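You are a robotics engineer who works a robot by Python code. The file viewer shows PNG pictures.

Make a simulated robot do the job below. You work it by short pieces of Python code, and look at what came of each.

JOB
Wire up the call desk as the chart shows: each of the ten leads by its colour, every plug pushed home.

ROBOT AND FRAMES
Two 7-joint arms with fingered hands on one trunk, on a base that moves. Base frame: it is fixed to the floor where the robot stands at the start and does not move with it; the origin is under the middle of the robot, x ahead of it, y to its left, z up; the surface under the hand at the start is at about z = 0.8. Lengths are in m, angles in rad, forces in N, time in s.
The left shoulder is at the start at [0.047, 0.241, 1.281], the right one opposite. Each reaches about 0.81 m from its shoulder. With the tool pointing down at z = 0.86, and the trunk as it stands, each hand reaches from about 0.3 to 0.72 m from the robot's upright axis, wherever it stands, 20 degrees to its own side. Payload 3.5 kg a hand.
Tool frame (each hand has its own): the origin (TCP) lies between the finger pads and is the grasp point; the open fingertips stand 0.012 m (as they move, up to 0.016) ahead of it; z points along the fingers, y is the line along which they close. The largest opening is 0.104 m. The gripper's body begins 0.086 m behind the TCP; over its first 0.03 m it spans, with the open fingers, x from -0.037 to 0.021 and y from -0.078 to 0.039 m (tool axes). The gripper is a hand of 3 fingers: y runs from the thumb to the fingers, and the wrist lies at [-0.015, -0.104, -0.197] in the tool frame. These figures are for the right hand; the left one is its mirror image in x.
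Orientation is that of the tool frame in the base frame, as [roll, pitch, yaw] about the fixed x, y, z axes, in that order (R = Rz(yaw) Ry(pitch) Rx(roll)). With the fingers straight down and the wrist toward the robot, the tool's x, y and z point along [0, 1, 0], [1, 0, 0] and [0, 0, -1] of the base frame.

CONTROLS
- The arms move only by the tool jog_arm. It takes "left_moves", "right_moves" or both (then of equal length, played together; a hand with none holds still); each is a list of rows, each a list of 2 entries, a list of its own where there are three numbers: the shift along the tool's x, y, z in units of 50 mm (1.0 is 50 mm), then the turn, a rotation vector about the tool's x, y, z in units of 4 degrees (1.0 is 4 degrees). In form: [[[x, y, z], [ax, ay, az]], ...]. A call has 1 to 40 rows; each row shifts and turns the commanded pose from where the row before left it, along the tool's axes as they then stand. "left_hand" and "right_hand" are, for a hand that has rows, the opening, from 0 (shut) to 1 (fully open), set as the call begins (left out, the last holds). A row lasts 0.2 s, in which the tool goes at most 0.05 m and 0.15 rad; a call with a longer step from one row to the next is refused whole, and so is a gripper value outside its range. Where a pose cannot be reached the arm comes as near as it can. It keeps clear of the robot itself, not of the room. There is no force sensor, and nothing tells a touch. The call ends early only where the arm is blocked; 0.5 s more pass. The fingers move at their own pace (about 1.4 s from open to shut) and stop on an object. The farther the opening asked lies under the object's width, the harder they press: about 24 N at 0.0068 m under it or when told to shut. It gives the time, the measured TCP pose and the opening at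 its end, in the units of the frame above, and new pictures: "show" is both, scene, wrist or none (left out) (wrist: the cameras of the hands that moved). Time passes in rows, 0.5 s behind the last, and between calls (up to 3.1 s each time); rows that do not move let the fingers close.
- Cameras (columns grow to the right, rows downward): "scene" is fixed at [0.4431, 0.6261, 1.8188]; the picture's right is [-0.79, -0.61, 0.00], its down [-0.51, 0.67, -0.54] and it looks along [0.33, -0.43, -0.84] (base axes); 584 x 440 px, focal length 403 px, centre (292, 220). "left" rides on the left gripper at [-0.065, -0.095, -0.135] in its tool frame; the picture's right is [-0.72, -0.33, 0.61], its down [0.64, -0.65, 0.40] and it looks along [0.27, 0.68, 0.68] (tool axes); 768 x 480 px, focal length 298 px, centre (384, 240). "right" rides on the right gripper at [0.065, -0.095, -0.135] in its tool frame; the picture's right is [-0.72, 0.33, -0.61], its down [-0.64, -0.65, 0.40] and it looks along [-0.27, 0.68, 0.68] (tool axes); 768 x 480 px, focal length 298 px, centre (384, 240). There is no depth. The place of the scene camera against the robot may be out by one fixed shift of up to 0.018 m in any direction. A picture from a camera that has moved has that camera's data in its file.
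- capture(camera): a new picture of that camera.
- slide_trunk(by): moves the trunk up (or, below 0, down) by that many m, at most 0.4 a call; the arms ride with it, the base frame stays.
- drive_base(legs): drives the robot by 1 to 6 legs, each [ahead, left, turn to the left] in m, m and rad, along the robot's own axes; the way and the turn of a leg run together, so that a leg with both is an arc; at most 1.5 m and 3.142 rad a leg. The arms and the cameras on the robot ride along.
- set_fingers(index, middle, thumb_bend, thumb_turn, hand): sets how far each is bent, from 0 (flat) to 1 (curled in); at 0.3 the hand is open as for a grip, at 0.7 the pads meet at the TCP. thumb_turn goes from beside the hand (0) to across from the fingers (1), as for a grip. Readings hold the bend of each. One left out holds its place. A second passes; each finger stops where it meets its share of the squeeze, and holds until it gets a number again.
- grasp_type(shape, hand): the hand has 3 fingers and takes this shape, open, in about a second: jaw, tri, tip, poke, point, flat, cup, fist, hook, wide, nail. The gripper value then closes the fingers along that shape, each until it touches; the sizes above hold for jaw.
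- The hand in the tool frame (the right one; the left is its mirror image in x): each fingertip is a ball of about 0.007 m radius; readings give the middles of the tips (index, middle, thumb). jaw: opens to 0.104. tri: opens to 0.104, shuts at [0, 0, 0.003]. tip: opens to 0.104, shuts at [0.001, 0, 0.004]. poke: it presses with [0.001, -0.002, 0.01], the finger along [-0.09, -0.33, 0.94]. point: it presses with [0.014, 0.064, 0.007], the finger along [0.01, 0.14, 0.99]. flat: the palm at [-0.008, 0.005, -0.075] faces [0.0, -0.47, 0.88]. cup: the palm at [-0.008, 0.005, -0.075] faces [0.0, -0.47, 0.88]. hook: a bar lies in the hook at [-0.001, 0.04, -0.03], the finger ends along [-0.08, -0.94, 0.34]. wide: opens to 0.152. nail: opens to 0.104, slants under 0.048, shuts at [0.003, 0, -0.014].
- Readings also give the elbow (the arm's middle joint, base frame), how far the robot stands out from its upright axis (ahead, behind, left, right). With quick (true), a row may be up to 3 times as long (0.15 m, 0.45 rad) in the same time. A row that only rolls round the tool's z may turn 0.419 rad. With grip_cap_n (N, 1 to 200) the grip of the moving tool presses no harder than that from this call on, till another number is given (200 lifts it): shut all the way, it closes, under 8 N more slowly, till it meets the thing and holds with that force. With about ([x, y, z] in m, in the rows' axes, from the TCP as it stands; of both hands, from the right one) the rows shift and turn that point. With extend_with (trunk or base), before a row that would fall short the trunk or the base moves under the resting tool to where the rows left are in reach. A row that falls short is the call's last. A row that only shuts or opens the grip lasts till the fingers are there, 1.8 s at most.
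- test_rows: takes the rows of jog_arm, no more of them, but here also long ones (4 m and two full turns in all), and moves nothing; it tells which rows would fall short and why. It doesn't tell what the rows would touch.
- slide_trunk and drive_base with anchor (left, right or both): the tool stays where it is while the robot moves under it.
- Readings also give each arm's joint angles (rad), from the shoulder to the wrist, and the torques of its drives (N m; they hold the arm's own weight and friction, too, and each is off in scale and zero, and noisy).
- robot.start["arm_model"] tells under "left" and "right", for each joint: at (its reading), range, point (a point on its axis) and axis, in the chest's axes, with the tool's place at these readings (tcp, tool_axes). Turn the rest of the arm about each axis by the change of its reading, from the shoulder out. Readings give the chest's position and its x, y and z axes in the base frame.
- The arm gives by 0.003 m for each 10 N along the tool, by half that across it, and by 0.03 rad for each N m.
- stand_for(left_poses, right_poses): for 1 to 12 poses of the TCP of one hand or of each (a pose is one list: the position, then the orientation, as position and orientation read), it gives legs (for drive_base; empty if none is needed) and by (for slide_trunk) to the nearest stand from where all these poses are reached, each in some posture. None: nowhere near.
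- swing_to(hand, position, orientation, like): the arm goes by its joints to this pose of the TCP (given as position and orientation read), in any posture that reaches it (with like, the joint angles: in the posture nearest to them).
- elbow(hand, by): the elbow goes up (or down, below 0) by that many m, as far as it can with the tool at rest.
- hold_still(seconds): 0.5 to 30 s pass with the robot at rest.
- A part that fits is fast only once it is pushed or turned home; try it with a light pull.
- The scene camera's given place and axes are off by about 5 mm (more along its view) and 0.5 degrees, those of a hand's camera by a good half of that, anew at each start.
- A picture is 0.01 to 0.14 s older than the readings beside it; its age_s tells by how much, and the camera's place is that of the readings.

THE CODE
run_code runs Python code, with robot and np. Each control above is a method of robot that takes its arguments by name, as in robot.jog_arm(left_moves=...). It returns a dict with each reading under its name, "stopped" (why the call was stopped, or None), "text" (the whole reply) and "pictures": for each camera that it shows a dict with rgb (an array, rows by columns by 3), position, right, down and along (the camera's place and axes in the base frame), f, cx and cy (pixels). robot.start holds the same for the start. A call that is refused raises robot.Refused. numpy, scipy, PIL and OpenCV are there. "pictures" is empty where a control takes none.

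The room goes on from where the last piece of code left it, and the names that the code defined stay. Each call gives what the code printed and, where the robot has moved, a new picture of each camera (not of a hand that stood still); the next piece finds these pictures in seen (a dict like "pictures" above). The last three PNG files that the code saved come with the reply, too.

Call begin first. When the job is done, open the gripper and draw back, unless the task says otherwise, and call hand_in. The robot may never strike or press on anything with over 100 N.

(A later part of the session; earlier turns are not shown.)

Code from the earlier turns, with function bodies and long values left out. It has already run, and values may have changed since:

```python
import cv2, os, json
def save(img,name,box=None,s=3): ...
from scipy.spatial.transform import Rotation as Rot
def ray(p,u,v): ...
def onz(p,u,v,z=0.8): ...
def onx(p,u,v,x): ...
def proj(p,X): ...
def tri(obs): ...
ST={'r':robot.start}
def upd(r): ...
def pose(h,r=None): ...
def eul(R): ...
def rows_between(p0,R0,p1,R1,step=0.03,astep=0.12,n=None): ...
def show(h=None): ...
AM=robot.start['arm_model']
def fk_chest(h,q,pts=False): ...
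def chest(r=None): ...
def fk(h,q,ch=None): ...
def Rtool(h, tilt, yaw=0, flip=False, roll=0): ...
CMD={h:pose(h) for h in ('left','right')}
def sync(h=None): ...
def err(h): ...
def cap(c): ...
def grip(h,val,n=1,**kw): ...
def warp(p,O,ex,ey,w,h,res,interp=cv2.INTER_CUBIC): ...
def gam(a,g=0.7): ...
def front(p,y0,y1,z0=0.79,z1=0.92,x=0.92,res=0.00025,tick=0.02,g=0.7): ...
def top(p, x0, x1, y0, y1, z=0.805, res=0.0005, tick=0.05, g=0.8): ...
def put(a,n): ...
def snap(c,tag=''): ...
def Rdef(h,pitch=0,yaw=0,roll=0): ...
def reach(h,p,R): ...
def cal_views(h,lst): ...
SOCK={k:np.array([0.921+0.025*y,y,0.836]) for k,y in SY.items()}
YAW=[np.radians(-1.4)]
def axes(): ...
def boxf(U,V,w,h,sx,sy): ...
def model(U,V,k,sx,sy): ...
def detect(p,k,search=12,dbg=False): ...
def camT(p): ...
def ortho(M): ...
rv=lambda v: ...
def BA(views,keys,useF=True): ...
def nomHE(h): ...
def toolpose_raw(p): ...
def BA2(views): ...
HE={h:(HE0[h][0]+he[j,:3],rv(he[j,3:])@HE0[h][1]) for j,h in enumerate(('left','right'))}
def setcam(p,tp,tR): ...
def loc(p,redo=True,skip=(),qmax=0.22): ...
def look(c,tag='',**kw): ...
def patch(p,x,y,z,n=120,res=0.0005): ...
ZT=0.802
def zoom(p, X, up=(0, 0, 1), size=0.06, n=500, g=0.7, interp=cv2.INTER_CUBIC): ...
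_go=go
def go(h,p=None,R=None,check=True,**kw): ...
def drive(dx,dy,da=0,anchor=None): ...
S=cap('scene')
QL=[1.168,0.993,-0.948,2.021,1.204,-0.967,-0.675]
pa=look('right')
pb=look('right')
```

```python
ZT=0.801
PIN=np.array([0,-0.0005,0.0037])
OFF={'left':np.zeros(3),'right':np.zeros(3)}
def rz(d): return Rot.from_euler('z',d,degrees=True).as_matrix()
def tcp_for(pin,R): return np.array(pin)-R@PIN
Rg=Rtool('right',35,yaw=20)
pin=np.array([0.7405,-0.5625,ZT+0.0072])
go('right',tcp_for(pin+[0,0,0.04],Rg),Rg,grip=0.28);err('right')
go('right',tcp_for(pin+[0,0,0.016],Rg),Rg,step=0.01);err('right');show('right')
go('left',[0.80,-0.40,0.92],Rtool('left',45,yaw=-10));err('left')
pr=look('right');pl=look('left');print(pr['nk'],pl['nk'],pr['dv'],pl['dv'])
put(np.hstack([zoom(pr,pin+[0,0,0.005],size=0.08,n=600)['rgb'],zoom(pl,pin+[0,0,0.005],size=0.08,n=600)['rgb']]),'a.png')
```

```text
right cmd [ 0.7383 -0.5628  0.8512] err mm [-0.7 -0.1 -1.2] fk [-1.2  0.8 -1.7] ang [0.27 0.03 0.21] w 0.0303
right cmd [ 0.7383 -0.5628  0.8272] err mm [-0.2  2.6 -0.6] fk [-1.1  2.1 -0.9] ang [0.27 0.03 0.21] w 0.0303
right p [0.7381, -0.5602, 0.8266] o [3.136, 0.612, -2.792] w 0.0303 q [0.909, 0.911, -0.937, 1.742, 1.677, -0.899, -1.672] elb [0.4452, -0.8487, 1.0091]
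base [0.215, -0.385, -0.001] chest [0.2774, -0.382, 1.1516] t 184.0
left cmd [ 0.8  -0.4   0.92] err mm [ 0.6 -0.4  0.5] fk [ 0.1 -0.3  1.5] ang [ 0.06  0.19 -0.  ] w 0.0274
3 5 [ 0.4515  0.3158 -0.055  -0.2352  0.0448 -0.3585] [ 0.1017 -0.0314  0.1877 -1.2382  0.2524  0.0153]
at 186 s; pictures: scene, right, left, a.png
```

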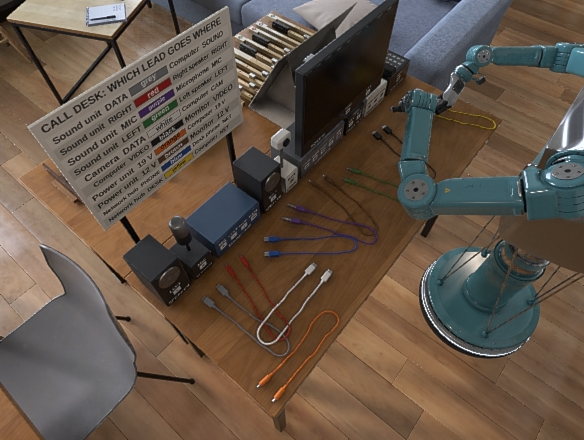

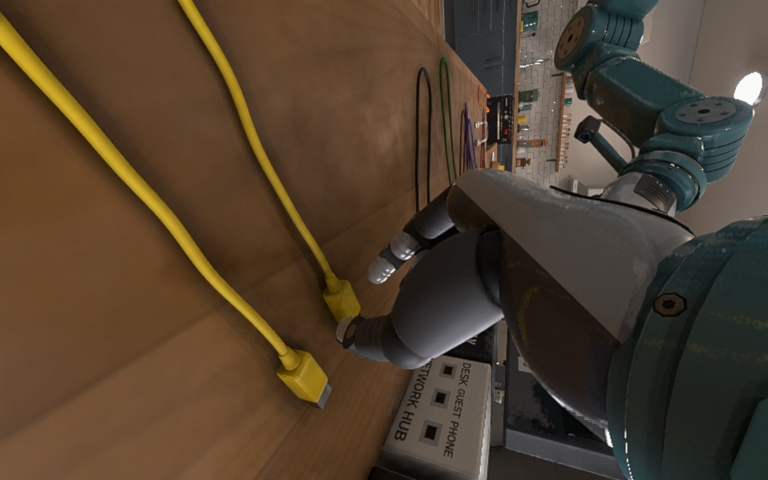

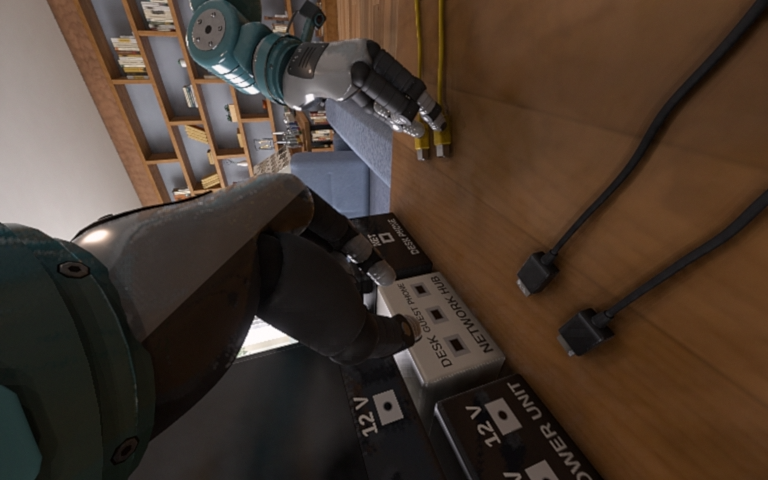

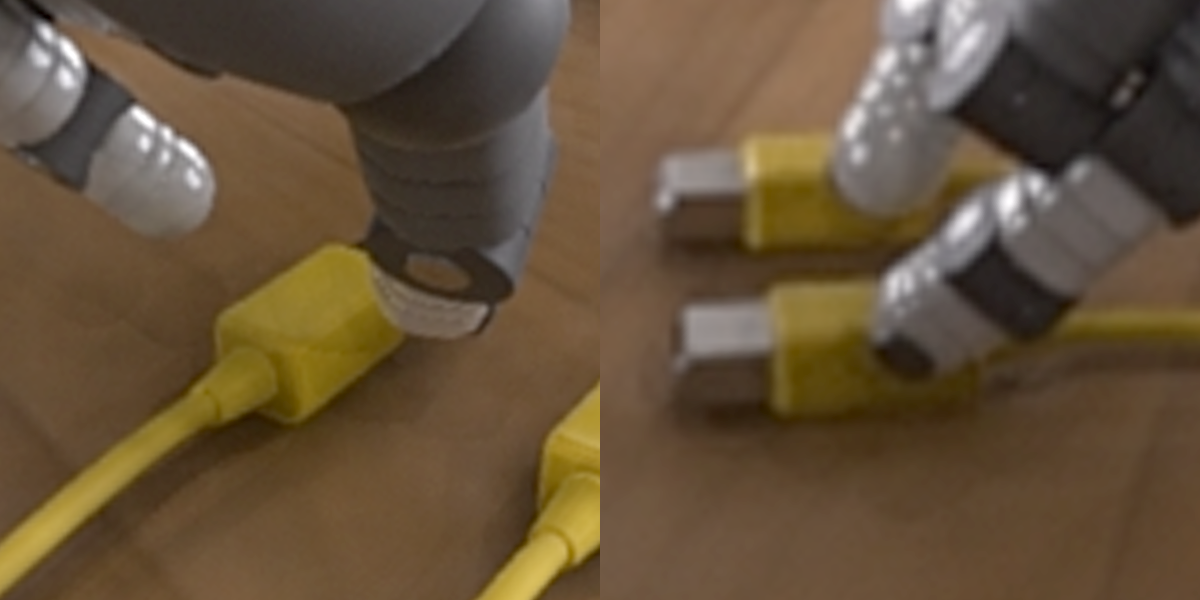

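```python
from scipy.spatial import ConvexHull
from scipy.ndimage import map_coordinates
MOD={'yellow':dict(t='box',L=27,W=14,H=11,l=11,w=11.7,h=8,r1=3.7,r2=2.6,rl=9)}
def cbox(x0,x1,W,H,c):
    v=[]
    for sx,x in((-1,x0),(1,x1)):
        for sy in(-1,1):
            for sz in(-1,1):
                for a,b,d in((0,1,1),(1,0,1),(1,1,0),(.42,.42,.42),(.29,.29,1),(.29,1,.29),(1,.29,.29)):
                    v.append([x-sx*a*c,sy*(W/2-b*c),sz*(H/2-d*c)])
    return np.array(v)
def cyl(prof):
    a=np.linspace(0,2*np.pi,32,endpoint=False)
    return np.concatenate([np.stack([np.full(32,x),r*np.cos(a),r*np.sin(a)],1) for x,r in prof])
def parts(M):
    rel=cyl([(-M['L'],M['r1']),(-M['L']-M['rl'],M['r2'])])
    if M['t']=='box':P_=[cbox(-M['L'],0,M['W'],M['H'],M.get('c',1.0)),cbox(0,M['l'],M['w'],M['h'],0.4),rel]
    else:P_=[cyl([(-M['L'],M['W']/2-.5),(-M['L']+.5,M['W']/2),(-.5,M['W']/2),(0,M['W']/2-.5)]),cyl([(0,M['w']/2),(M['l']-M.get('ch',.5),M['w']/2),(M['l'],M['w']/2-M.get('ch',.5))]),rel]
    return [v*1e-3 for v in P_]
def capsules(h,tp,tR,tips):
    i,m,t=[np.array(x) for x in tips];s=1 if h=='right' else -1
    di=i[1]-0.0142;dt=t[1]+0.0142
    I=[i,np.array([i[0],0.0193+di*.9,-0.0087]),np.array([0.003*s,0.0268+di*.65,-0.033]),np.array([0.008*s,0.027,-0.083])]
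    T=[t,np.array([0,-0.0276+dt*.9,-0.011]),np.array([0,-0.0335+dt*.55,-0.044]),np.array([0,-0.033,-0.09])]
    Mi=[m,np.array([-0.01*s,0.003,-0.031]),np.array([-0.011*s,0.027,-0.034]),np.array([-0.012*s,0.028,-0.083])]
    C=[(I[0],I[1],.007),(I[1],I[2],.008),(I[2],I[3],.010),(T[0],T[1],.008),(T[1],T[2],.0095),(T[2],T[3],.015),(Mi[0],Mi[1],.007),(Mi[1],Mi[2],.008),(Mi[2],Mi[3],.010)]
    return [(tp+tR@a,tp+tR@b,r) for a,b,r in C]
def view_caps(p):
    if 'caps' in p:return p['caps']
    C=[]
    for h in('left','right'):
        tp,tR=p['tool'] if p['cam']==h else p.get('other',None) or pose(h,p['r'])
        C+=capsules(h,tp,tR,p['r'][h+'_fingertips'])
    return C
def hidden(p,X,margin=0.0008):
    o=p['position'];D=X-o;Ln=np.linalg.norm(D,axis=1);D=D/Ln[:,None];hid=np.zeros(len(X),bool)
    for a,b,r in view_caps(p):
        Q=a+np.linspace(0,1,9)[:,None]*(b-a)-o
        t=D@Q.T;d2=(Q**2).sum(1)[None]-t**2
        hid|=((d2<(r+margin)**2)&(t<Ln[:,None]+r*0.3)).any(1)
    return hid
def samples(p,M,c,R,sp=0.0008):
    Ps=parts(M);UV=[proj(p,c+v@R.T) for v in Ps];Hs=[ConvexHull(u) for u in UV];out=[]
    for k,(v,u,H) in enumerate(zip(Ps,UV,Hs)):
        I=H.vertices;J=np.roll(I,-1);ln=np.linalg.norm(u[J]-u[I],axis=1);cum=np.r_[0,np.cumsum(ln)]
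        s=np.arange(0.3,cum[-1],0.9);e=np.searchsorted(cum,s)-1;t=(s-cum[e])/ln[e]
        q=u[I[e]]*(1-t[:,None])+u[J[e]]*t[:,None];tn=(u[J[e]]-u[I[e]])/ln[e][:,None];n=np.stack([tn[:,1],-tn[:,0]],1)
        Xl=v[I[e]]*(1-t[:,None])+v[J[e]]*t[:,None];ok=~hidden(p,c+Xl@R.T)
        behind=(p['position']-c)@R[:,0]
        for k2,H2 in enumerate(Hs):
            if k2==k:continue
            if k==0 and k2==1 and behind<0:continue
            ok&=(q@H2.equations[:,:2].T+H2.equations[:,2]).max(1)>0.8
        if k==2: ok&=(Xl[:,0]>-(M['L']+M['rl']-0.7)*1e-3)
        ok&=(q[:,0]>4)&(q[:,0]<p['rgb'].shape[1]-4)&(q[:,1]>4)&(q[:,1]<p['rgb'].shape[0]-4)
        out.append((k,I[e][ok],J[e][ok],t[ok],q[ok],n[ok]))
    return out
def labim(p):
    if 'lab' not in p:
        a=cv2.cvtColor(p['rgb'].astype(np.float32)/255,cv2.COLOR_RGB2Lab);a[...,1:]*=1.3;p['lab']=a.astype(np.float16)
    return p['lab'].astype(np.float32)
def edges(lab,q,n,rng):
    s=np.arange(-rng-0.75,rng+0.76,0.25);pts=q[:,None]+n[:,None]*s[None,:,None]-0.5
    tn=np.stack([-n[:,1],n[:,0]],1)[:,None];pr=0
    for o in(-.6,0,.6):
        pp=pts+tn*o;pr=pr+np.stack([map_coordinates(lab[...,c],[pp[...,1],pp[...,0]],order=1) for c in range(3)],-1)/3
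    g=np.linalg.norm(pr[:,4:]-pr[:,:-4],axis=2);ss=s[2:-2]
    w=g*np.exp(-0.5*(ss/(rng*0.8))**2)
    pk=(g[:,1:-1]>=g[:,:-2])&(g[:,1:-1]>=g[:,2:]);j=(w[:,1:-1]*pk).argmax(1)+1;i=np.arange(len(q))
    a,b,c=g[i,j-1],g[i,j],g[i,j+1];d=ss[j]+0.25*np.clip(0.5*(a-c)/np.minimum(a-2*b+c,-1e-6),-1,1)
    return d,np.clip((b-1.5)/6,0,1)*pk.any(1)
def fitplug(views,M,c,R,sig=(3,3,3,5,5,5),dims=(),shift=0.0,rngs=(4,3,2,1.5,1.2,1.2),verbose=True):
    # sig: prior along plug axes (mm) and about them (deg)
    M=dict(M);c0=np.array(c,float);R0=R;nd=len(dims);M0=dict(M);nv=len(views);labs=[labim(p) for p in views]
    x=np.zeros(6+nd+2*nv)
    def st(x):
        m=dict(M0)
        for k,v in zip(dims,x[6:6+nd]):m[k]=M0[k]+v
        return m,c0+R0@x[:3]*1e-3,R0@rv(np.radians(x[3:6]))
    sg=np.r_[sig,[2.0]*nd,[max(shift,1e-3)]*(2*nv)]
    for rng in rngs:
        m,c,R=st(x);obs=[]
        for iv,(p,lab) in enumerate(zip(views,labs)):
            sh=x[6+nd+2*iv:8+nd+2*iv]
            for k,I,J,t,q,n in samples(p,m,c,R):
                if len(q)==0:continue
                d,w=edges(lab,q+sh,n,rng);obs.append((iv,k,I,J,t,q+sh+n*d[:,None],n,w))
        def f(x):
            m,c,R=st(x);Ps=parts(m);res=[]
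            for iv,k,I,J,t,q,n,w in obs:
                u=proj(views[iv],c+Ps[k]@R.T);u=u[I]*(1-t[:,None])+u[J]*t[:,None]+x[6+nd+2*iv:8+nd+2*iv]
                res.append(((u-q)*n).sum(1))
            return np.concatenate(res)
        W=np.concatenate([o[7] for o in obs])
        for it in range(3):
            r=f(x);Jm=np.stack([(f(x+1e-3*e)-r)/1e-3 for e in np.eye(len(x))],1)
            sc=max(0.35,rng*0.3);w=W/(1+(r/sc)**2)/(0.8**2)
            Hs=Jm.T@(Jm*w[:,None])+np.diag(1/sg**2);x=x-np.linalg.solve(Hs,Jm.T@(w*r)+x/sg**2)
    m,c,R=st(x);sd=np.sqrt(np.diag(np.linalg.inv(Hs)))
    if verbose:
        print('fit c',c,'rpy',np.round(np.degrees(eul(R)),1),'n',len(r),'inl %.2f'%np.mean((abs(r)<0.5)&(W>0.2)),'sd',np.round(sd[:6],1),{k:round(float(m[k]),1) for k in dims},np.round(x[6+nd:],1) if shift else '')
    return m,c,R
def overlay(p,M,c,R,size=0.06,n=450,X=None,marks=(),g=0.7,draw=True):
    z=zoom(p,c-R[:,0]*0.005 if X is None else X,size=size,n=n,g=g);im=z['rgb'].copy()
    if draw:
      for k,I,J,t,q,nn in samples(p,M,c,R):
        v=parts(M)[k];Xl=v[I]*(1-t[:,None])+v[J]*t[:,None]
        for u in proj(z,c+Xl@R.T):cv2.circle(im,(int(u[0]),int(u[1])),1,[(0,255,255),(255,0,255),(0,255,0)][k],-1)
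    for X_ in marks:
        u=proj(z,X_);cv2.drawMarker(im,(int(u[0]),int(u[1])),(255,40,40),cv2.MARKER_CROSS,9,1)
    return im
V=[pa,pb,pr,pl]
m,c,R=fitplug(V,MOD['yellow'],[0.7545,-0.557,0.8065],rz(20),dims=('L','W','H','l','w','h'),shift=0.7)
put(np.vstack([np.hstack([overlay(p,m,c,R) for p in V[:2]]),np.hstack([overlay(p,m,c,R) for p in V[2:]])]),'a.png')
```

```text
fit c [ 0.7562 -0.5563  0.8067] rpy [-1.5 -0.1 20.4] n 859 inl 0.76 sd [0.2 0.2 0.4 0.6 0.3 0.1] {'L': 27.9, 'W': 13.8, 'H': 12.3, 'l': 10.7, 'w': 11.6, 'h': 8.1} [ 0.6 -0.1 -1.3 -1.3  0.4  0.9 -0.1  0.7]
at 186 s; pictures: a.png
```

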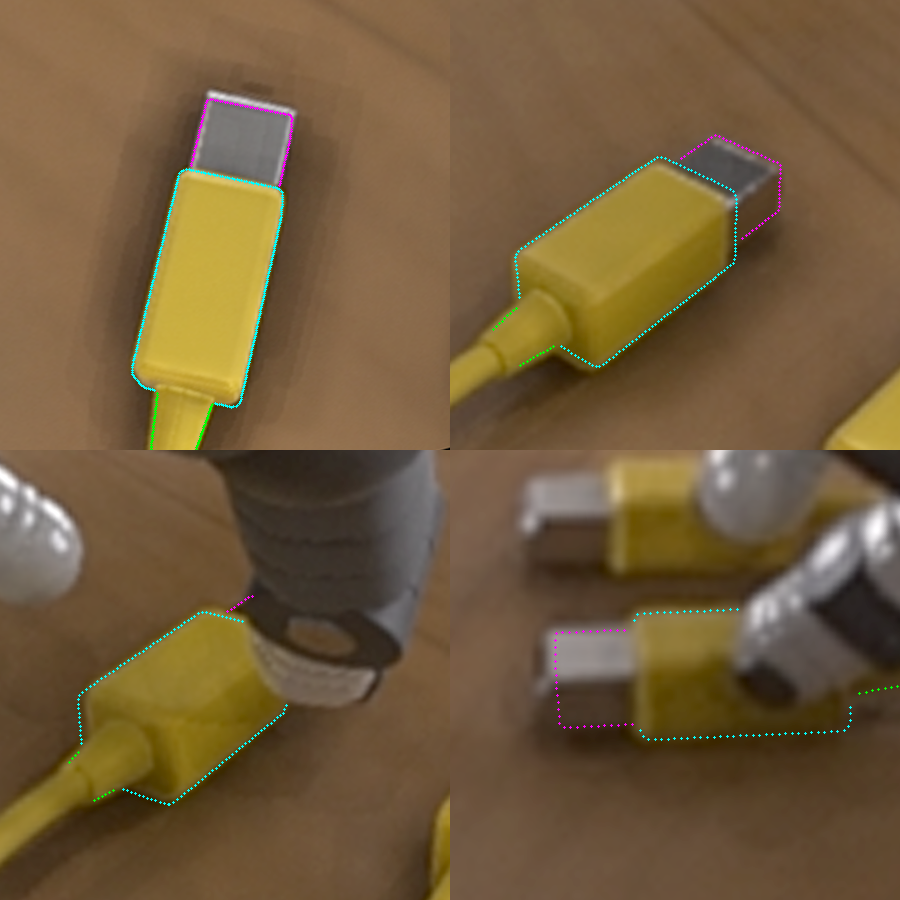

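```python
ZT=0.8007
MOD['yellow'].update(L=28,W=14,H=12,l=11.7,w=11.7,h=8);MOD['blue']=dict(MOD['yellow'])
def vsync(p): CMD[p['cam']]=(p['tool'][0].copy(),p['tool'][1].copy())
vsync(pr)
pin=c-R[:,0]*0.015;pin[2]=ZT+0.0078
Rg=Rtool('right',35,yaw=20.4)
go('right',tcp_for(pin,Rg),Rg,step=0.006);err('right')
r=grip('right',0.0,n=1);print(r['right_gripper_width'],r['right_fingertips'],r['right_bend'])
r=grip('right',0.0,n=2);print(r['right_gripper_width'],r['right_fingertips'],r['right_bend'])
p1=look('left');
go('right',CMD['right'][0]+[0,0,0.03],step=0.008);err('right');print(ST['r']['right_fingertips'])
pr=look('right');pl=look('left');pl['other']=pr['tool']
m,c2,R2=fitplug([pr,pl],MOD['yellow'],c+[0,0,0.03],R)
put(np.hstack([zoom(p1,c-R[:,0]*0.005,n=450)['rgb']]+[overlay(p,m,c2,R2) for p in (pr,pl)]),'a.png')
```

```text
right cmd [ 0.7399 -0.5618  0.8115] err mm [-1.4  0.5  0.2] fk [-1.5  0.7 -0.7] ang [-0.01 -0.19 -0.19] w 0.0305
0.0199 [[-0.0002, 0.0171, 0.0047], [-0.0092, -0.0036, -0.0473], [0.0002, -0.0176, 0.0033]] [0.62, 0.93, 0.62, 1.0]
0.0079 [[0.0012, 0.0099, 0.0043], [-0.009, -0.0036, -0.0508], [0.0004, -0.0114, 0.0018]] [0.67, 0.95, 0.65, 1.0]
right cmd [ 0.7399 -0.5618  0.8415] err mm [-1.2  1.2 -0. ] fk [-0.7  1.  -0.1] ang [-0.24 -0.1   0.19] w 0.0067
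[[0.002, 0.0102, 0.0049], [-0.0077, -0.0021, -0.06], [-0.0004, -0.0124, 0.0037]]
fit c [ 0.7572 -0.5556  0.8353] rpy [-3.6 -0.5 22.4] n 143 inl 0.73 sd [0.2 0.3 0.2 1.5 0.6 0.9] {}
at 190 s; pictures: scene, right, a.png
```

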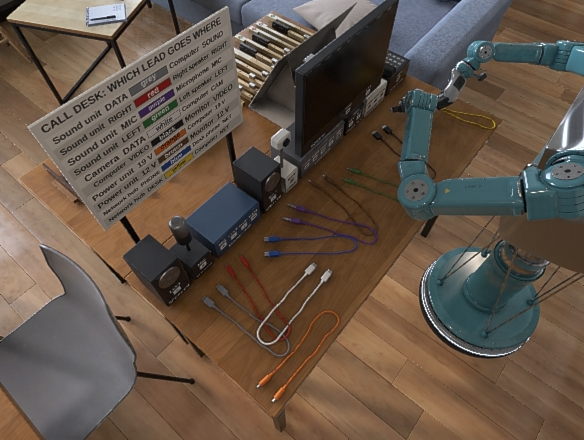

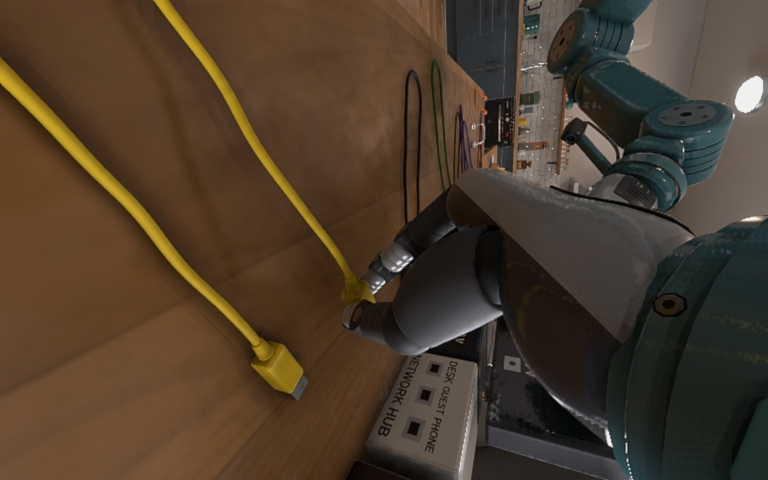

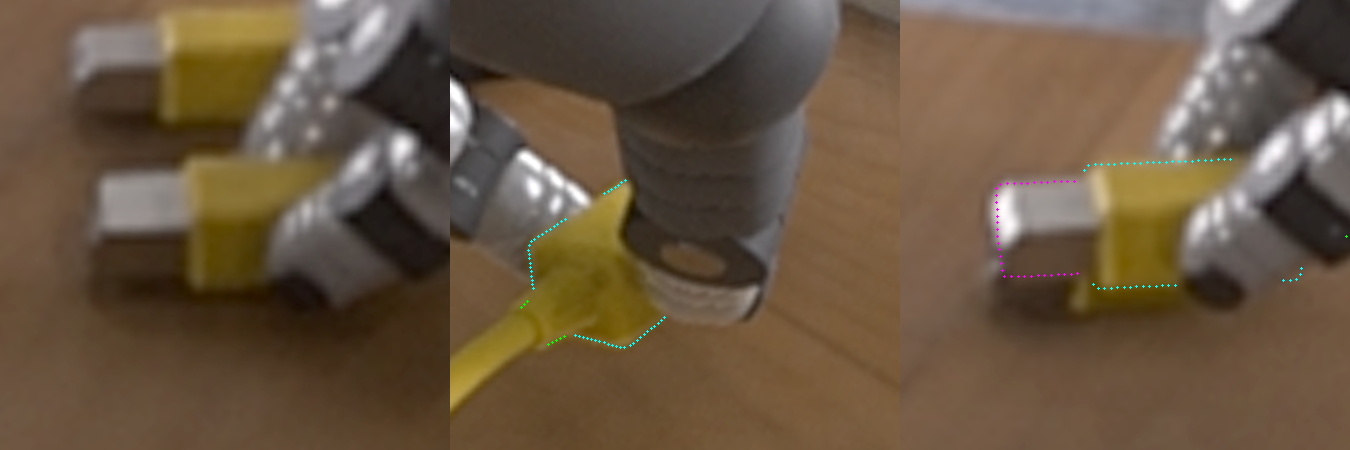

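```python
INH={};HOLD={}
def setinh(h,p,c,R):
    tp,tR=p['tool'];INH[h]=(tR.T@(c-tp),tR.T@R)
def plug_now(h,T=None):
    tp,tR=T or CMD[h];a,B=INH[h];return tp+tR@a,tR@B
def plug_to(h,c,R,**kw):
    a,B=INH[h];tR=R@B.T;return go(h,np.array(c)-tR@a,tR,**kw)
def Rs_(): return rz(np.degrees(YAW[0]))
def at_sock(k,M,gap,dy=0,dz=0):
    ex,ey,ez=axes();return SOCK[k]-ex*(M['l']+gap)*1e-3+ey*dy*1e-3+ez*dz*1e-3
def rel(k,M,c,R):
    tip=c+R[:,0]*M['l']*1e-3;d=Rs_().T@(tip-SOCK[k])*1e3;e=np.degrees(eul(Rs_().T@R))
    print('%s tip rel mm (in,left,up)'%k,np.round(d,2),'roll,pitch(down+),yaw',np.round(e,1));return d,e
setinh('right',pr,c2,R2);vsync(pr);M=MOD['yellow']
go('left',[0.80,-0.10,0.93],Rtool('left',40,yaw=-5))
plug_to('right',[0.80,-0.50,0.865],rz(10),step=0.02)
plug_to('right',[0.84,-0.243,0.865],Rs_(),step=0.02)
plug_to('right',at_sock('cNET',M,12),Rs_(),step=0.012);err('right')
go('left',[0.86,-0.15,0.90],Rtool('left',40,yaw=0));err('left')
def both(h,M,k=None,sig=(2,2,2,4,4,4),show_=True,name='a.png',extra=(),size=0.06):
    o='left' if h=='right' else 'right'
    ph=look(h,skip=(k,));po=look(o,skip=(k,));po['other']=ph['tool'];ph['other']=po['tool']
    c,R=plug_now(h,ph['tool']);m,c,R=fitplug([ph,po]+list(extra),M,c,R,sig=sig)
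    print('nk',ph['nk'],po['nk'],'rms %.2f %.2f'%(ph['rms'],po['rms']),'tool-cmd',np.round((ph['tool'][0]-CMD[h][0])*1e3,1))
    if k:rel(k,M,c,R)
    if show_:put(np.hstack([overlay(p,M,c,R,n=520,size=size,X=c,marks=[SOCK[k]] if k else ()) for p in [ph,po]+list(extra)]),name)
    return ph,po,c,R
ph,po,c,R=both('right',M,'cNET')
```

```text
right cmd [ 0.8712 -0.2415  0.8467] err mm [-0.6  0.  -1.1] fk [ 0.4  0.6 -0.4] ang [ 0.01 -0.28 -0.31] w 0.0074
left cmd [ 0.86 -0.15  0.9 ] err mm [-0.1 -1.4 -0.2] fk [ 0.4 -1.3 -0.3] ang [-0.03 -0.05 -0.14] w 0.0274
fit c [ 0.8896 -0.2442  0.8396] rpy [ 1.  -0.4 -4.3] n 137 inl 0.73 sd [0.2 0.3 0.2 1.6 0.5 0.7] {} 
nk 2 3 rms 0.01 0.01 tool-cmd [ 1.1 -0.4 -1.4]
cNET tip rel mm (in,left,up) [-11.93  -2.18  -0.49] roll,pitch(down+),yaw [ 1.  -0.4 -3.2]
at 200 s; pictures: scene, right, left, a.png
```

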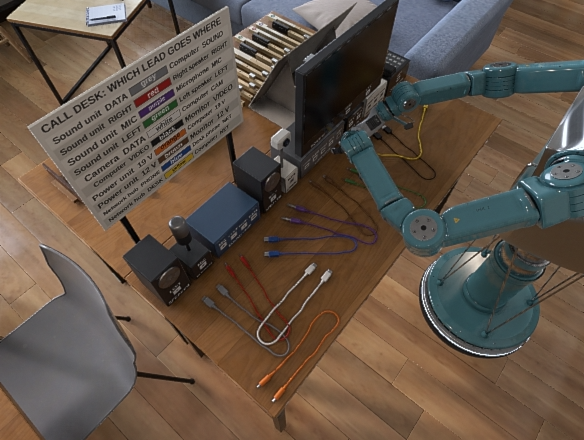

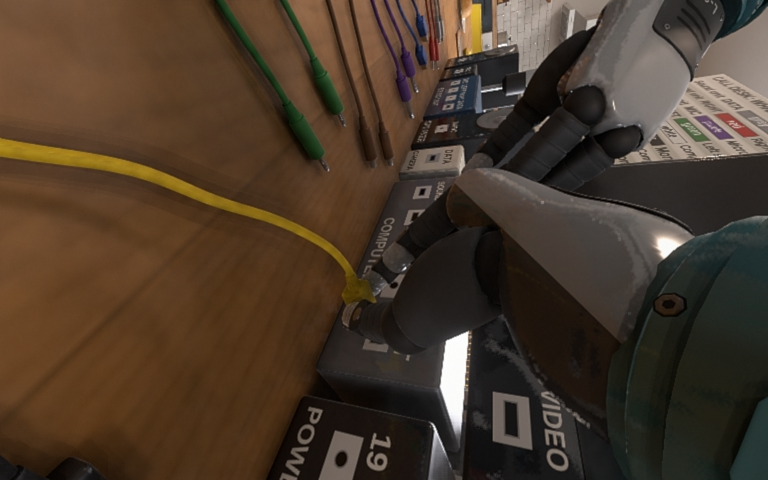

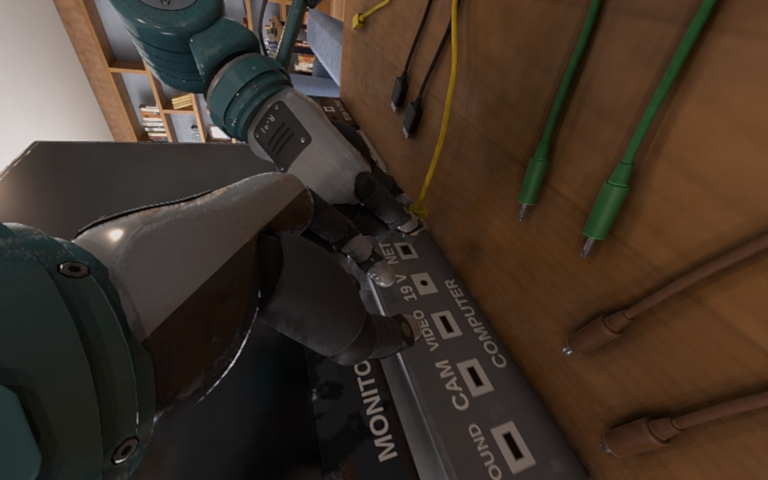

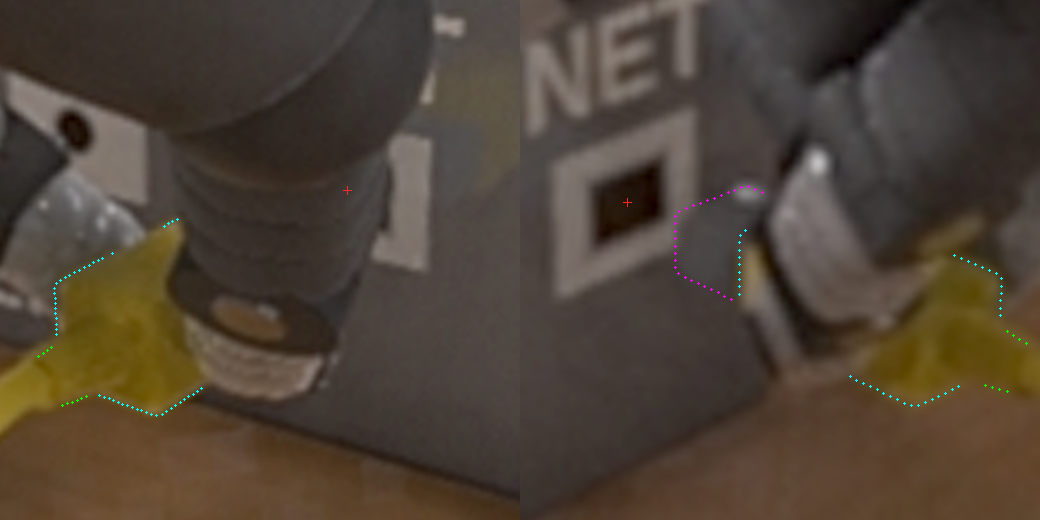

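```python
def hand_spheres(h,tp,tR,tips=None):
    s=1 if h=='right' else -1
    tips=tips or [[0,.021,.004],[-.009*s,-.003,-.047],[0,-.021,.003]]
    C=capsules(h,np.zeros(3),np.eye(3),tips)
    C+=[(np.array([-.005*s,.005,-.095]),np.array([-.012*s,-.05,-.125]),.036),(np.array([-.012*s,-.06,-.14]),np.array([-.015*s,-.104,-.197]),.052),(np.array([.065*s,-.095,-.135]),np.array([.07*s,-.11,-.15]),.026),(np.array([.065*s,-.11,-.15]),np.array([0,-.07,-.15]),.015)]
    Q=np.concatenate([a+np.linspace(0,1,4)[:,None]*(b-a) for a,b,r in C]);r=np.repeat([c[2] for c in C],4)
    return tp+Q@tR.T,r
def fkJ(h,q):
    m=AM[h];R=np.eye(3);t=np.zeros(3);A=[];Pn=[]
    for i in range(7):
        a=np.array(m['axis'][i]);a/=np.linalg.norm(a);p=np.array(m['point'][i]);A.append(R@a);Pn.append(R@p+t)
        th=q[i]-m['at'][i];K=np.array([[0,-a[2],a[1]],[a[2],0,-a[0]],[-a[1],a[0],0]]);Ri=np.eye(3)+np.sin(th)*K+(1-np.cos(th))*K@K
        t=t+R@(p-Ri@p);R=R@Ri
    p=R@np.array(m['tcp'])+t;A=np.array(A);Pn=np.array(Pn)
    return p,R@np.array(m['tool_axes']).T,np.vstack([np.cross(A,p-Pn).T,A.T]),Pn
def ik(h,p,R,q0=None,ch=None,it=40):
    c,C=ch or chest();p=C.T@(p-c);R=C.T@R;q=np.array(q0 if q0 is not None else ST['r'][h+'_joint angles'],float);rg=np.array(AM[h]['range'])
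    for i in range(it):
        pp,RR,J,Pn=fkJ(h,q);e=np.r_[p-pp,Rot.from_matrix(R@RR.T).as_rotvec()*0.3];J=J*np.array([1,1,1,.3,.3,.3])[:,None]
        if np.linalg.norm(e)<5e-4:break
        dq=J.T@np.linalg.solve(J@J.T+1e-4*np.eye(6),e);dq*=min(1,0.3/abs(dq).max());q=np.clip(q+dq,rg[:,0]+.05,rg[:,1]-.05)
    return np.linalg.norm(e)<1e-3,q,c+Pn@C.T
def facegap(Q,r): return ((SOCK['cam']-Q)@axes()[0]-r).min()
def obs_search(o,X,want,h=None,n=6000,seed=0,wres=1.0):
    rng=np.random.default_rng(seed);h=h or ('left' if o=='right' else 'right');s=1 if o=='left' else -1
    Qh,rh=hand_spheres(h,*CMD[h],tips=ST['r'][h+'_fingertips']);want=np.array(want,float);want/=np.linalg.norm(want);out=[]
    for i in range(n):
        ang=(rng.uniform(-10,75),s*rng.uniform(-80,40),s*rng.uniform(-40,40));R=Rtool(o,ang[0],yaw=ang[1],roll=ang[2])
        d=want+rng.normal(size=3)*0.25;d/=np.linalg.norm(d);dist=rng.uniform(0.1,0.24);cp=X+d*dist
        t,C=HE[o];C=R@C;tp=cp-R@t;q=C.T@(X-cp)
        if q[2]<0.03:continue
        u=q[0]/q[2]*298.5*(-s)+384;v=q[1]/q[2]*298.5+240
        if not(50<u<310 and 50<v<430):continue
        Q,r=hand_spheres(o,tp,R)
        if facegap(Q,r)<0.022 or (Q[:,2]-r).min()<ZT+0.035:continue
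        if (np.linalg.norm(Q[:,None]-Qh[None],axis=2)-r[:,None]-rh[None]).min()<0.025:continue
        res=q[2]*np.sqrt(q[2]/dist)/298.5*1e3
        out.append((np.degrees(np.arccos(d@want))/15+wres*res/0.15,ang,tp,R,d,res,u,v))
    out.sort(key=lambda z:z[0]);good=[]
    for z in out[:60]:
        ok,q,Pn=ik(o,z[2],z[3])
        if ok and q[5]<-0.3:
            good.append(z);print('%.2f'%z[0],np.round(z[1]),'tcp-X',z[2]-X,'dir',np.round(z[4],2),'res %.2f uv %d %d'%z[5:8],np.round(q,1),np.round(Pn[3],2))
            if len(good)>=5:break
    return good
X=c.copy()
G1=obs_search('left',X,[-0.1,1,0.25],n=30000);print()
G2=obs_search('left',X,[-0.1,0.2,1],n=30000)
```

```text
4.72 [ 69. -38. -33.] tcp-X [-0.0209  0.0481  0.1332] dir [-0.41  0.86  0.29] res 0.52 uv 135 307 [ 1.1  0.5 -0.6  0.8  2.4 -1.4 -2.5] [ 0.53 -0.01  1.01]
at 200 s; pictures: none, as the robot has not moved
```

```python
setinh('right',ph,c,R);vsync(ph);inh_near=INH['right']
go('left',[0.82,-0.12,0.93],Rtool('left',40,yaw=0))
plug_to('right',[0.83,-0.26,0.85],Rs_(),step=0.02)
plug_to('right',[0.75,-0.32,0.85],rz(10),step=0.02)
X=plug_now('right')[0]
G1=obs_search('left',X,[0.0,1,0.3],n=12000);print()
G2=obs_search('left',X,[0.2,0.2,1],n=12000)
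```

```text
1.77 [ 75. -43. -35.] tcp-X [ 0.0776 -0.0423  0.1209] dir [0.09 0.93 0.35] res 0.20 uv 54 93 [ 0.9  0.4 -0.6  1.2  2.3 -1.  -2.4] [ 0.51 -0.05  0.95]
1.98 [ 40.  -7. -29.] tcp-X [ 0.1228 -0.0233  0.0251] dir [-0.02  0.96  0.28] res 0.28 uv 234 86 [ 1.   0.4 -0.8  1.2  1.9 -0.7 -1.8] [ 0.53 -0.04  0.97]
2.07 [ 61. -32. -36.] tcp-X [ 0.0783 -0.0409  0.0841] dir [-0.05  0.96  0.28] res 0.28 uv 163 173 [ 0.9  0.4 -0.7  1.2  2.3 -0.9 -2.3] [ 0.51 -0.04  0.95]
2.15 [ 36. -25. -36.] tcp-X [ 0.0754 -0.0736  0.0342] dir [0.04 0.94 0.35] res 0.28 uv 219 209 [ 1.1  0.3 -0.9  0.9  2.2 -1.1 -2. ] [ 0.55 -0.08  0.99]
2.16 [ 59. -13.  -9.] tcp-X [ 0.1207 -0.032   0.0416] dir [-0.07  0.93  0.36] res 0.26 uv 296 50 [ 1.1  0.5 -1.1  1.4  1.5 -0.4 -1.6] [ 0.52 -0.02  0.99]

1.84 [ 27. -22.  12.] tcp-X [ 0.1081 -0.0884  0.0058] dir [0.19 0.24 0.95] res 0.25 uv 119 105 [ 1.4  0.1 -1.2  0.9  1.4 -1.1 -1.5] [ 0.59 -0.15  1.06]
2.10 [ 32. -20.   4.] tcp-X [ 0.1054 -0.0923  0.0253] dir [0.11 0.32 0.94] res 0.23 uv 81 126 [ 1.4  0.2 -1.2  1.   1.5 -1.  -1.5] [ 0.58 -0.12  1.05]
2.16 [ 23. -23.   2.] tcp-X [ 0.0932 -0.0946  0.0089] dir [0.19 0.31 0.93] res 0.25 uv 107 165 [ 1.4  0.1 -1.1  0.8  1.6 -1.1 -1.6] [ 0.59 -0.15  1.06]
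2.21 [ 16. -33.   5.] tcp-X [ 0.0626 -0.1184  0.0179] dir [0.17 0.09 0.98] res 0.27 uv 66 229 [ 1.5 -0.1 -1.2  0.6  1.7 -1.3 -1.7] [ 0.59 -0.19  1.08]
2.31 [ 28. -17.   4.] tcp-X [ 0.1139 -0.0791  0.0135] dir [0.17 0.36 0.92] res 0.24 uv 111 116 [ 1.4  0.1 -1.2  0.9  1.5 -1.  -1.5] [ 0.59 -0.13  1.05]
at 204 s; pictures: scene, right, left
```

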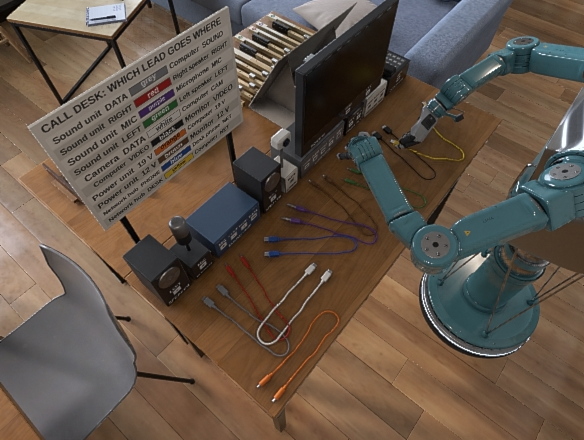

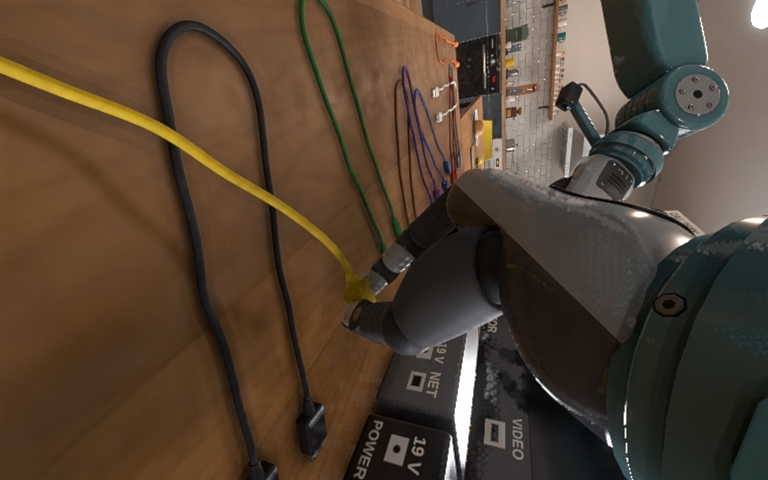

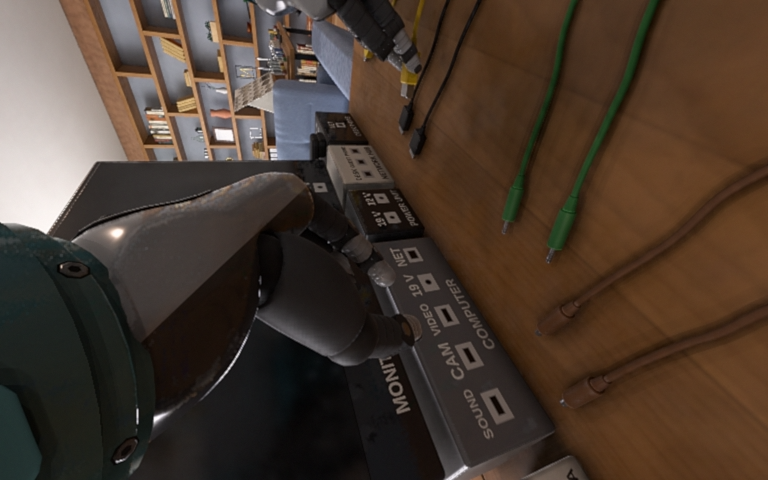

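```python
def other(h): return 'left' if h=='right' else 'right'
def clearance(h,p,R,n=8):
    p0,R0=CMD[h];o=other(h);Qh,rh=hand_spheres(o,*CMD[o],tips=ST['r'][o+'_fingertips']);w=Rot.from_matrix(R0.T@R).as_rotvec();m=np.full(3,9.)
    for t in np.linspace(0,1,n+1)[1:]:
        Q,r=hand_spheres(h,p0+(p-p0)*t,R0@rv(w*t),tips=ST['r'][h+'_fingertips'])
        m=np.minimum(m,[facegap(Q,r),(Q[:,2]-r).min()-ZT,(np.linalg.norm(Q[:,None]-Qh[None],axis=2)-r[:,None]-rh[None]).min()])
    return m
def safe(h,p,R=None,lim=(0.015,0.02,0.012),**kw):
    R=CMD[h][1] if R is None else R;p=np.array(p,float);m=clearance(h,p,R)
    if (m<lim).any():raise RuntimeError('clearance %s'%m)
    return go(h,p,R,**kw)
def mir(o,v): return np.array(v)*[1,1 if o=='left' else -1,1]
def Robs(o,t,y,r): s=1 if o=='left' else -1;return Rtool(o,t,yaw=s*y,roll=s*r)
safe('left',X+mir('left',[0.112,-0.012,0.008]),Robs('left',42,-12,-12));err('left')
ph=look('right');v1=look('left');v1['other']=ph['tool']
safe('left',X+mir('left',[0.106,-0.088,0.015]),Robs('left',27,-20,5));err('left')
v2=look('left');v2['other']=ph['tool'];ph['other']=v2['tool']
print([(p['nk'],round(p['rms'],2)) for p in(ph,v1,v2)])
c,R=plug_now('right',ph['tool'])
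m,c,R=fitplug([ph,v1,v2],M,c,R,shift=0.5)
put(np.hstack([overlay(p,M,c,R) for p in (ph,v1,v2)]),'a.png')
print(np.degrees(eul(plug_now('right',ph['tool'])[1])),plug_now('right',ph['tool'])[0])
```

```text
left cmd [ 0.862 -0.332  0.858] err mm [-4.8  0.9 -0.7] fk [-3.2  1.3 -2.5] ang [ 0.08 -0.09  0.04] w 0.0274
left cmd [ 0.856 -0.408  0.865] err mm [ 0.1 -0.9  0.3] fk [-0.1  0.4  0.1] ang [ 0.02 -0.18  0.07] w 0.0274
[(0, 0), (2, np.float64(0.0)), (1, np.float64(0.0))]
fit c [ 0.7482 -0.3195  0.8516] rpy [-2.4  0.2  8.7] n 657 inl 0.55 sd [0.1 0.1 0.2 0.3 0.2 0.2] {} [-1.5 -0.1 -0.7  0.4 -0.3 -0. ]
[-0.3007  0.3403 10.1706] [ 0.7476 -0.3202  0.8507]
at 207 s; pictures: scene, left, a.png
```

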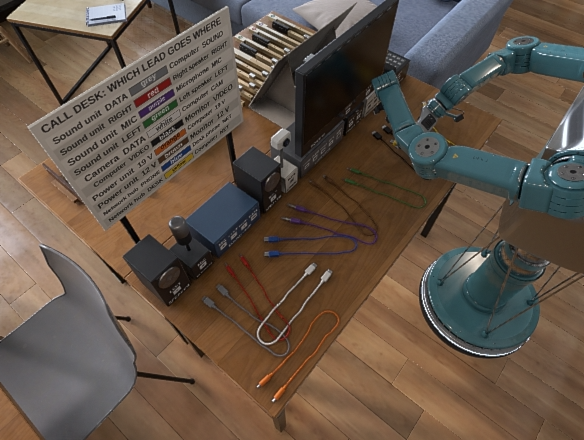

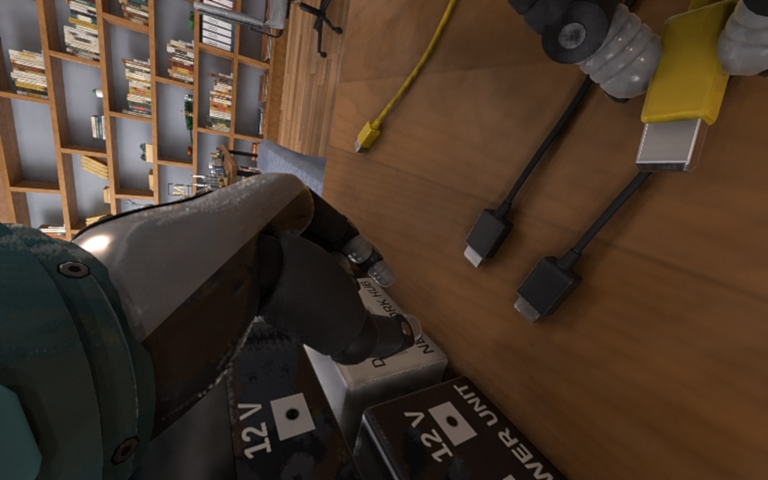

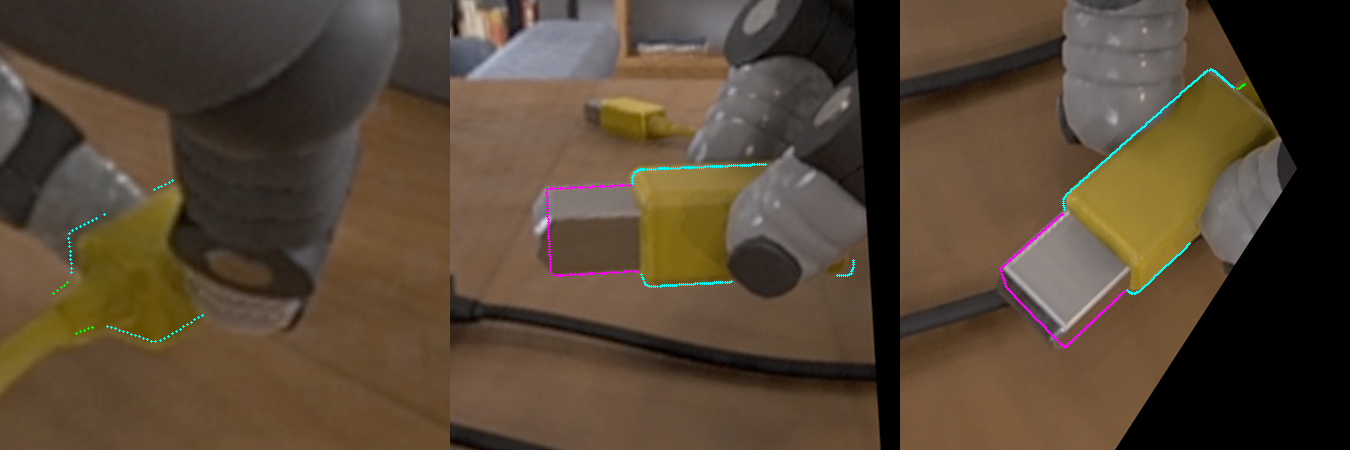

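```python
def parts(M):
    rel_=cyl([(-M['L'],M['r1']),(-M['L']-M['rl'],M['r2'])]);ch=M.get('ch',1.2);cl=M.get('cl',1.5)
    if M['t']=='box':
        nose=np.array([[x,sy*(M['w']/2-d),sz*(M['h']/2-d)] for x,d in((0,0),(M['l']-cl,0),(M['l'],ch)) for sy in(-1,1) for sz in(-1,1)])
        P_=[cbox(-M['L'],0,M['W'],M['H'],M.get('c',1.0)),nose,rel_]
    else:P_=[cyl([(-M['L'],M['W']/2-.5),(-M['L']+.5,M['W']/2),(-.5,M['W']/2),(0,M['W']/2-.5)]),cyl([(0,M['w']/2),(M['l']-cl,M['w']/2),(M['l'],M['w']/2-ch)]),rel_]
    return [v*1e-3 for v in P_]
def fitplug(views,M,c,R,sig=(3,3,3,5,5,5),dims=(),shift=0.0,rngs=(5,3,2,1.5,1.2,1.2),verbose=True):
    # sig: prior along plug axes (mm) and about them (deg); shift: per-view camera slack in mm
    M=dict(M);c0=np.array(c,float);R0=R;nd=len(dims);M0=dict(M);nv=len(views);labs=[labim(p) for p in views]
    shift=np.broadcast_to(shift,(nv,));x=np.zeros(6+nd+3*nv)
    def st(x):
        m=dict(M0)
        for k,v in zip(dims,x[6:6+nd]):m[k]=M0[k]+v
        return m,c0+R0@x[:3]*1e-3,R0@rv(np.radians(x[3:6])),x[6+nd:].reshape(-1,3)*1e-3
    sg=np.r_[sig,[2.0]*nd,np.repeat(np.maximum(shift,1e-3),3)]
    if M['t']!='box':sg[3]=1e-3
    sc_=[p['f']/((c0-p['position'])@p['along'])*1e-3/1.7 for p in views]
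    for rng in rngs:
        m,c,R,sh=st(x);obs=[]
        for iv,(p,lab) in enumerate(zip(views,labs)):
            for k,I,J,t,q,n in samples(p,m,c+sh[iv],R):
                if len(q)==0:continue
                d,w=edges(lab,q,n,np.round(rng*max(1,sc_[iv]**0.7)*4)/4);obs.append((iv,k,I,J,t,q+n*d[:,None],n,w))
        def f(x):
            m,c,R,sh=st(x);Ps=parts(m);res=[]
            for iv,k,I,J,t,q,n,w in obs:
                u=proj(views[iv],c+sh[iv]+Ps[k]@R.T);u=u[I]*(1-t[:,None])+u[J]*t[:,None]
                res.append(((u-q)*n).sum(1)/max(1,sc_[iv]**0.7))
            return np.concatenate(res)
        W=np.concatenate([o[7] for o in obs])
        for it in range(3):
            r=f(x);Jm=np.stack([(f(x+1e-3*e)-r)/1e-3 for e in np.eye(len(x))],1)
            sc=max(0.35,rng*0.3);w=W/(1+(r/sc)**2)/(0.8**2)
            Hs=Jm.T@(Jm*w[:,None])+np.diag(1/sg**2);x=x-np.linalg.solve(Hs,Jm.T@(w*r)+x/sg**2)
    m,c,R,sh=st(x);sd=np.sqrt(np.diag(np.linalg.inv(Hs)))
    for p,s in zip(views,sh):p['sh']=s
    FITQ[0]=np.sum(W/(1+(r/0.5)**2))/len(r)
    if verbose:
        print('fit c',c,'rpy',np.round(np.degrees(eul(R)),1),'n',len(r),'q %.2f'%FITQ[0],'sd',np.round(sd[:6],1),{k:round(float(m[k]),1) for k in dims},'sh',np.round(np.linalg.norm(sh,axis=1)*1e3,1))
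    return m,c,R
FITQ=[0]
def ovl(views,M,c,R,**kw): return np.hstack([overlay(p,M,c+p.get('sh',0),R,**kw) for p in views])
M.update(l=13)
m,c,R=fitplug([ph,v1,v2],M,c,R,shift=(0,0.8,0.8),dims=('l','ch','cl') if False else ('l',))
put(ovl([ph,v1,v2],M,c,R),'b.png')
setinh('right',ph,c,R);print(INH['right'][0],inh_near[0])
safe('left',[0.84,-0.30,0.90],Robs('left',40,-10,0))
safe('left',[0.84,-0.12,0.90],Robs('left',40,-10,0))
plug_to('right',[0.84,-0.243,0.845],Rs_(),step=0.02)
plug_to('right',at_sock('cNET',M,6),Rs_(),step=0.012,pad=2)
ph=look('right',skip=('cNET',));print(ph['nk'],list(ph['det']));rel('cNET',M,*plug_now('right',ph['tool']));vsync(ph)
plug_to('right',at_sock('cNET',M,2),Rs_(),step=0.004,pad=2)
ph,po,c,R=both('right',M,'cNET',sig=(1,1,1,.5,.5,.5));rel('cNET',M,*plug_now('right',ph['tool']))
```

```text
fit c [ 0.748  -0.3198  0.8507] rpy [-1.8  0.2  9.2] n 664 q 0.63 sd [0.4 0.4 0.3 0.5 0.3 0.2] {'l': 13.1} sh [0.  1.6 0.5]
[-0.0116 -0.0014  0.0147] [-0.0112 -0.0017  0.0145]
2 ['cam', 'cSOUND', 'mVIDEO']
cNET tip rel mm (in,left,up) [-6.57 -0.59  0.11] roll,pitch(down+),yaw [-0.   0.1  0.1]
fit c [ 0.8982 -0.2425  0.8386] rpy [-0.   0.1 -0.6] n 148 q 0.62 sd [0.2 0.2 0.2 0.5 0.4 0.4] {} sh [0. 0.]
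nk 2 4 rms 0.01 0.02 tool-cmd [ 0.4  0.9 -1.3]
cNET tip rel mm (in,left,up) [-2.02  0.47 -1.65] roll,pitch(down+),yaw [-0.   0.1  0.5]
cNET tip rel mm (in,left,up) [-1.58  1.   -1.26] roll,pitch(down+),yaw [-0.  -0.   0.2]
at 215 s; pictures: scene, right, left, b.png, a.png
```

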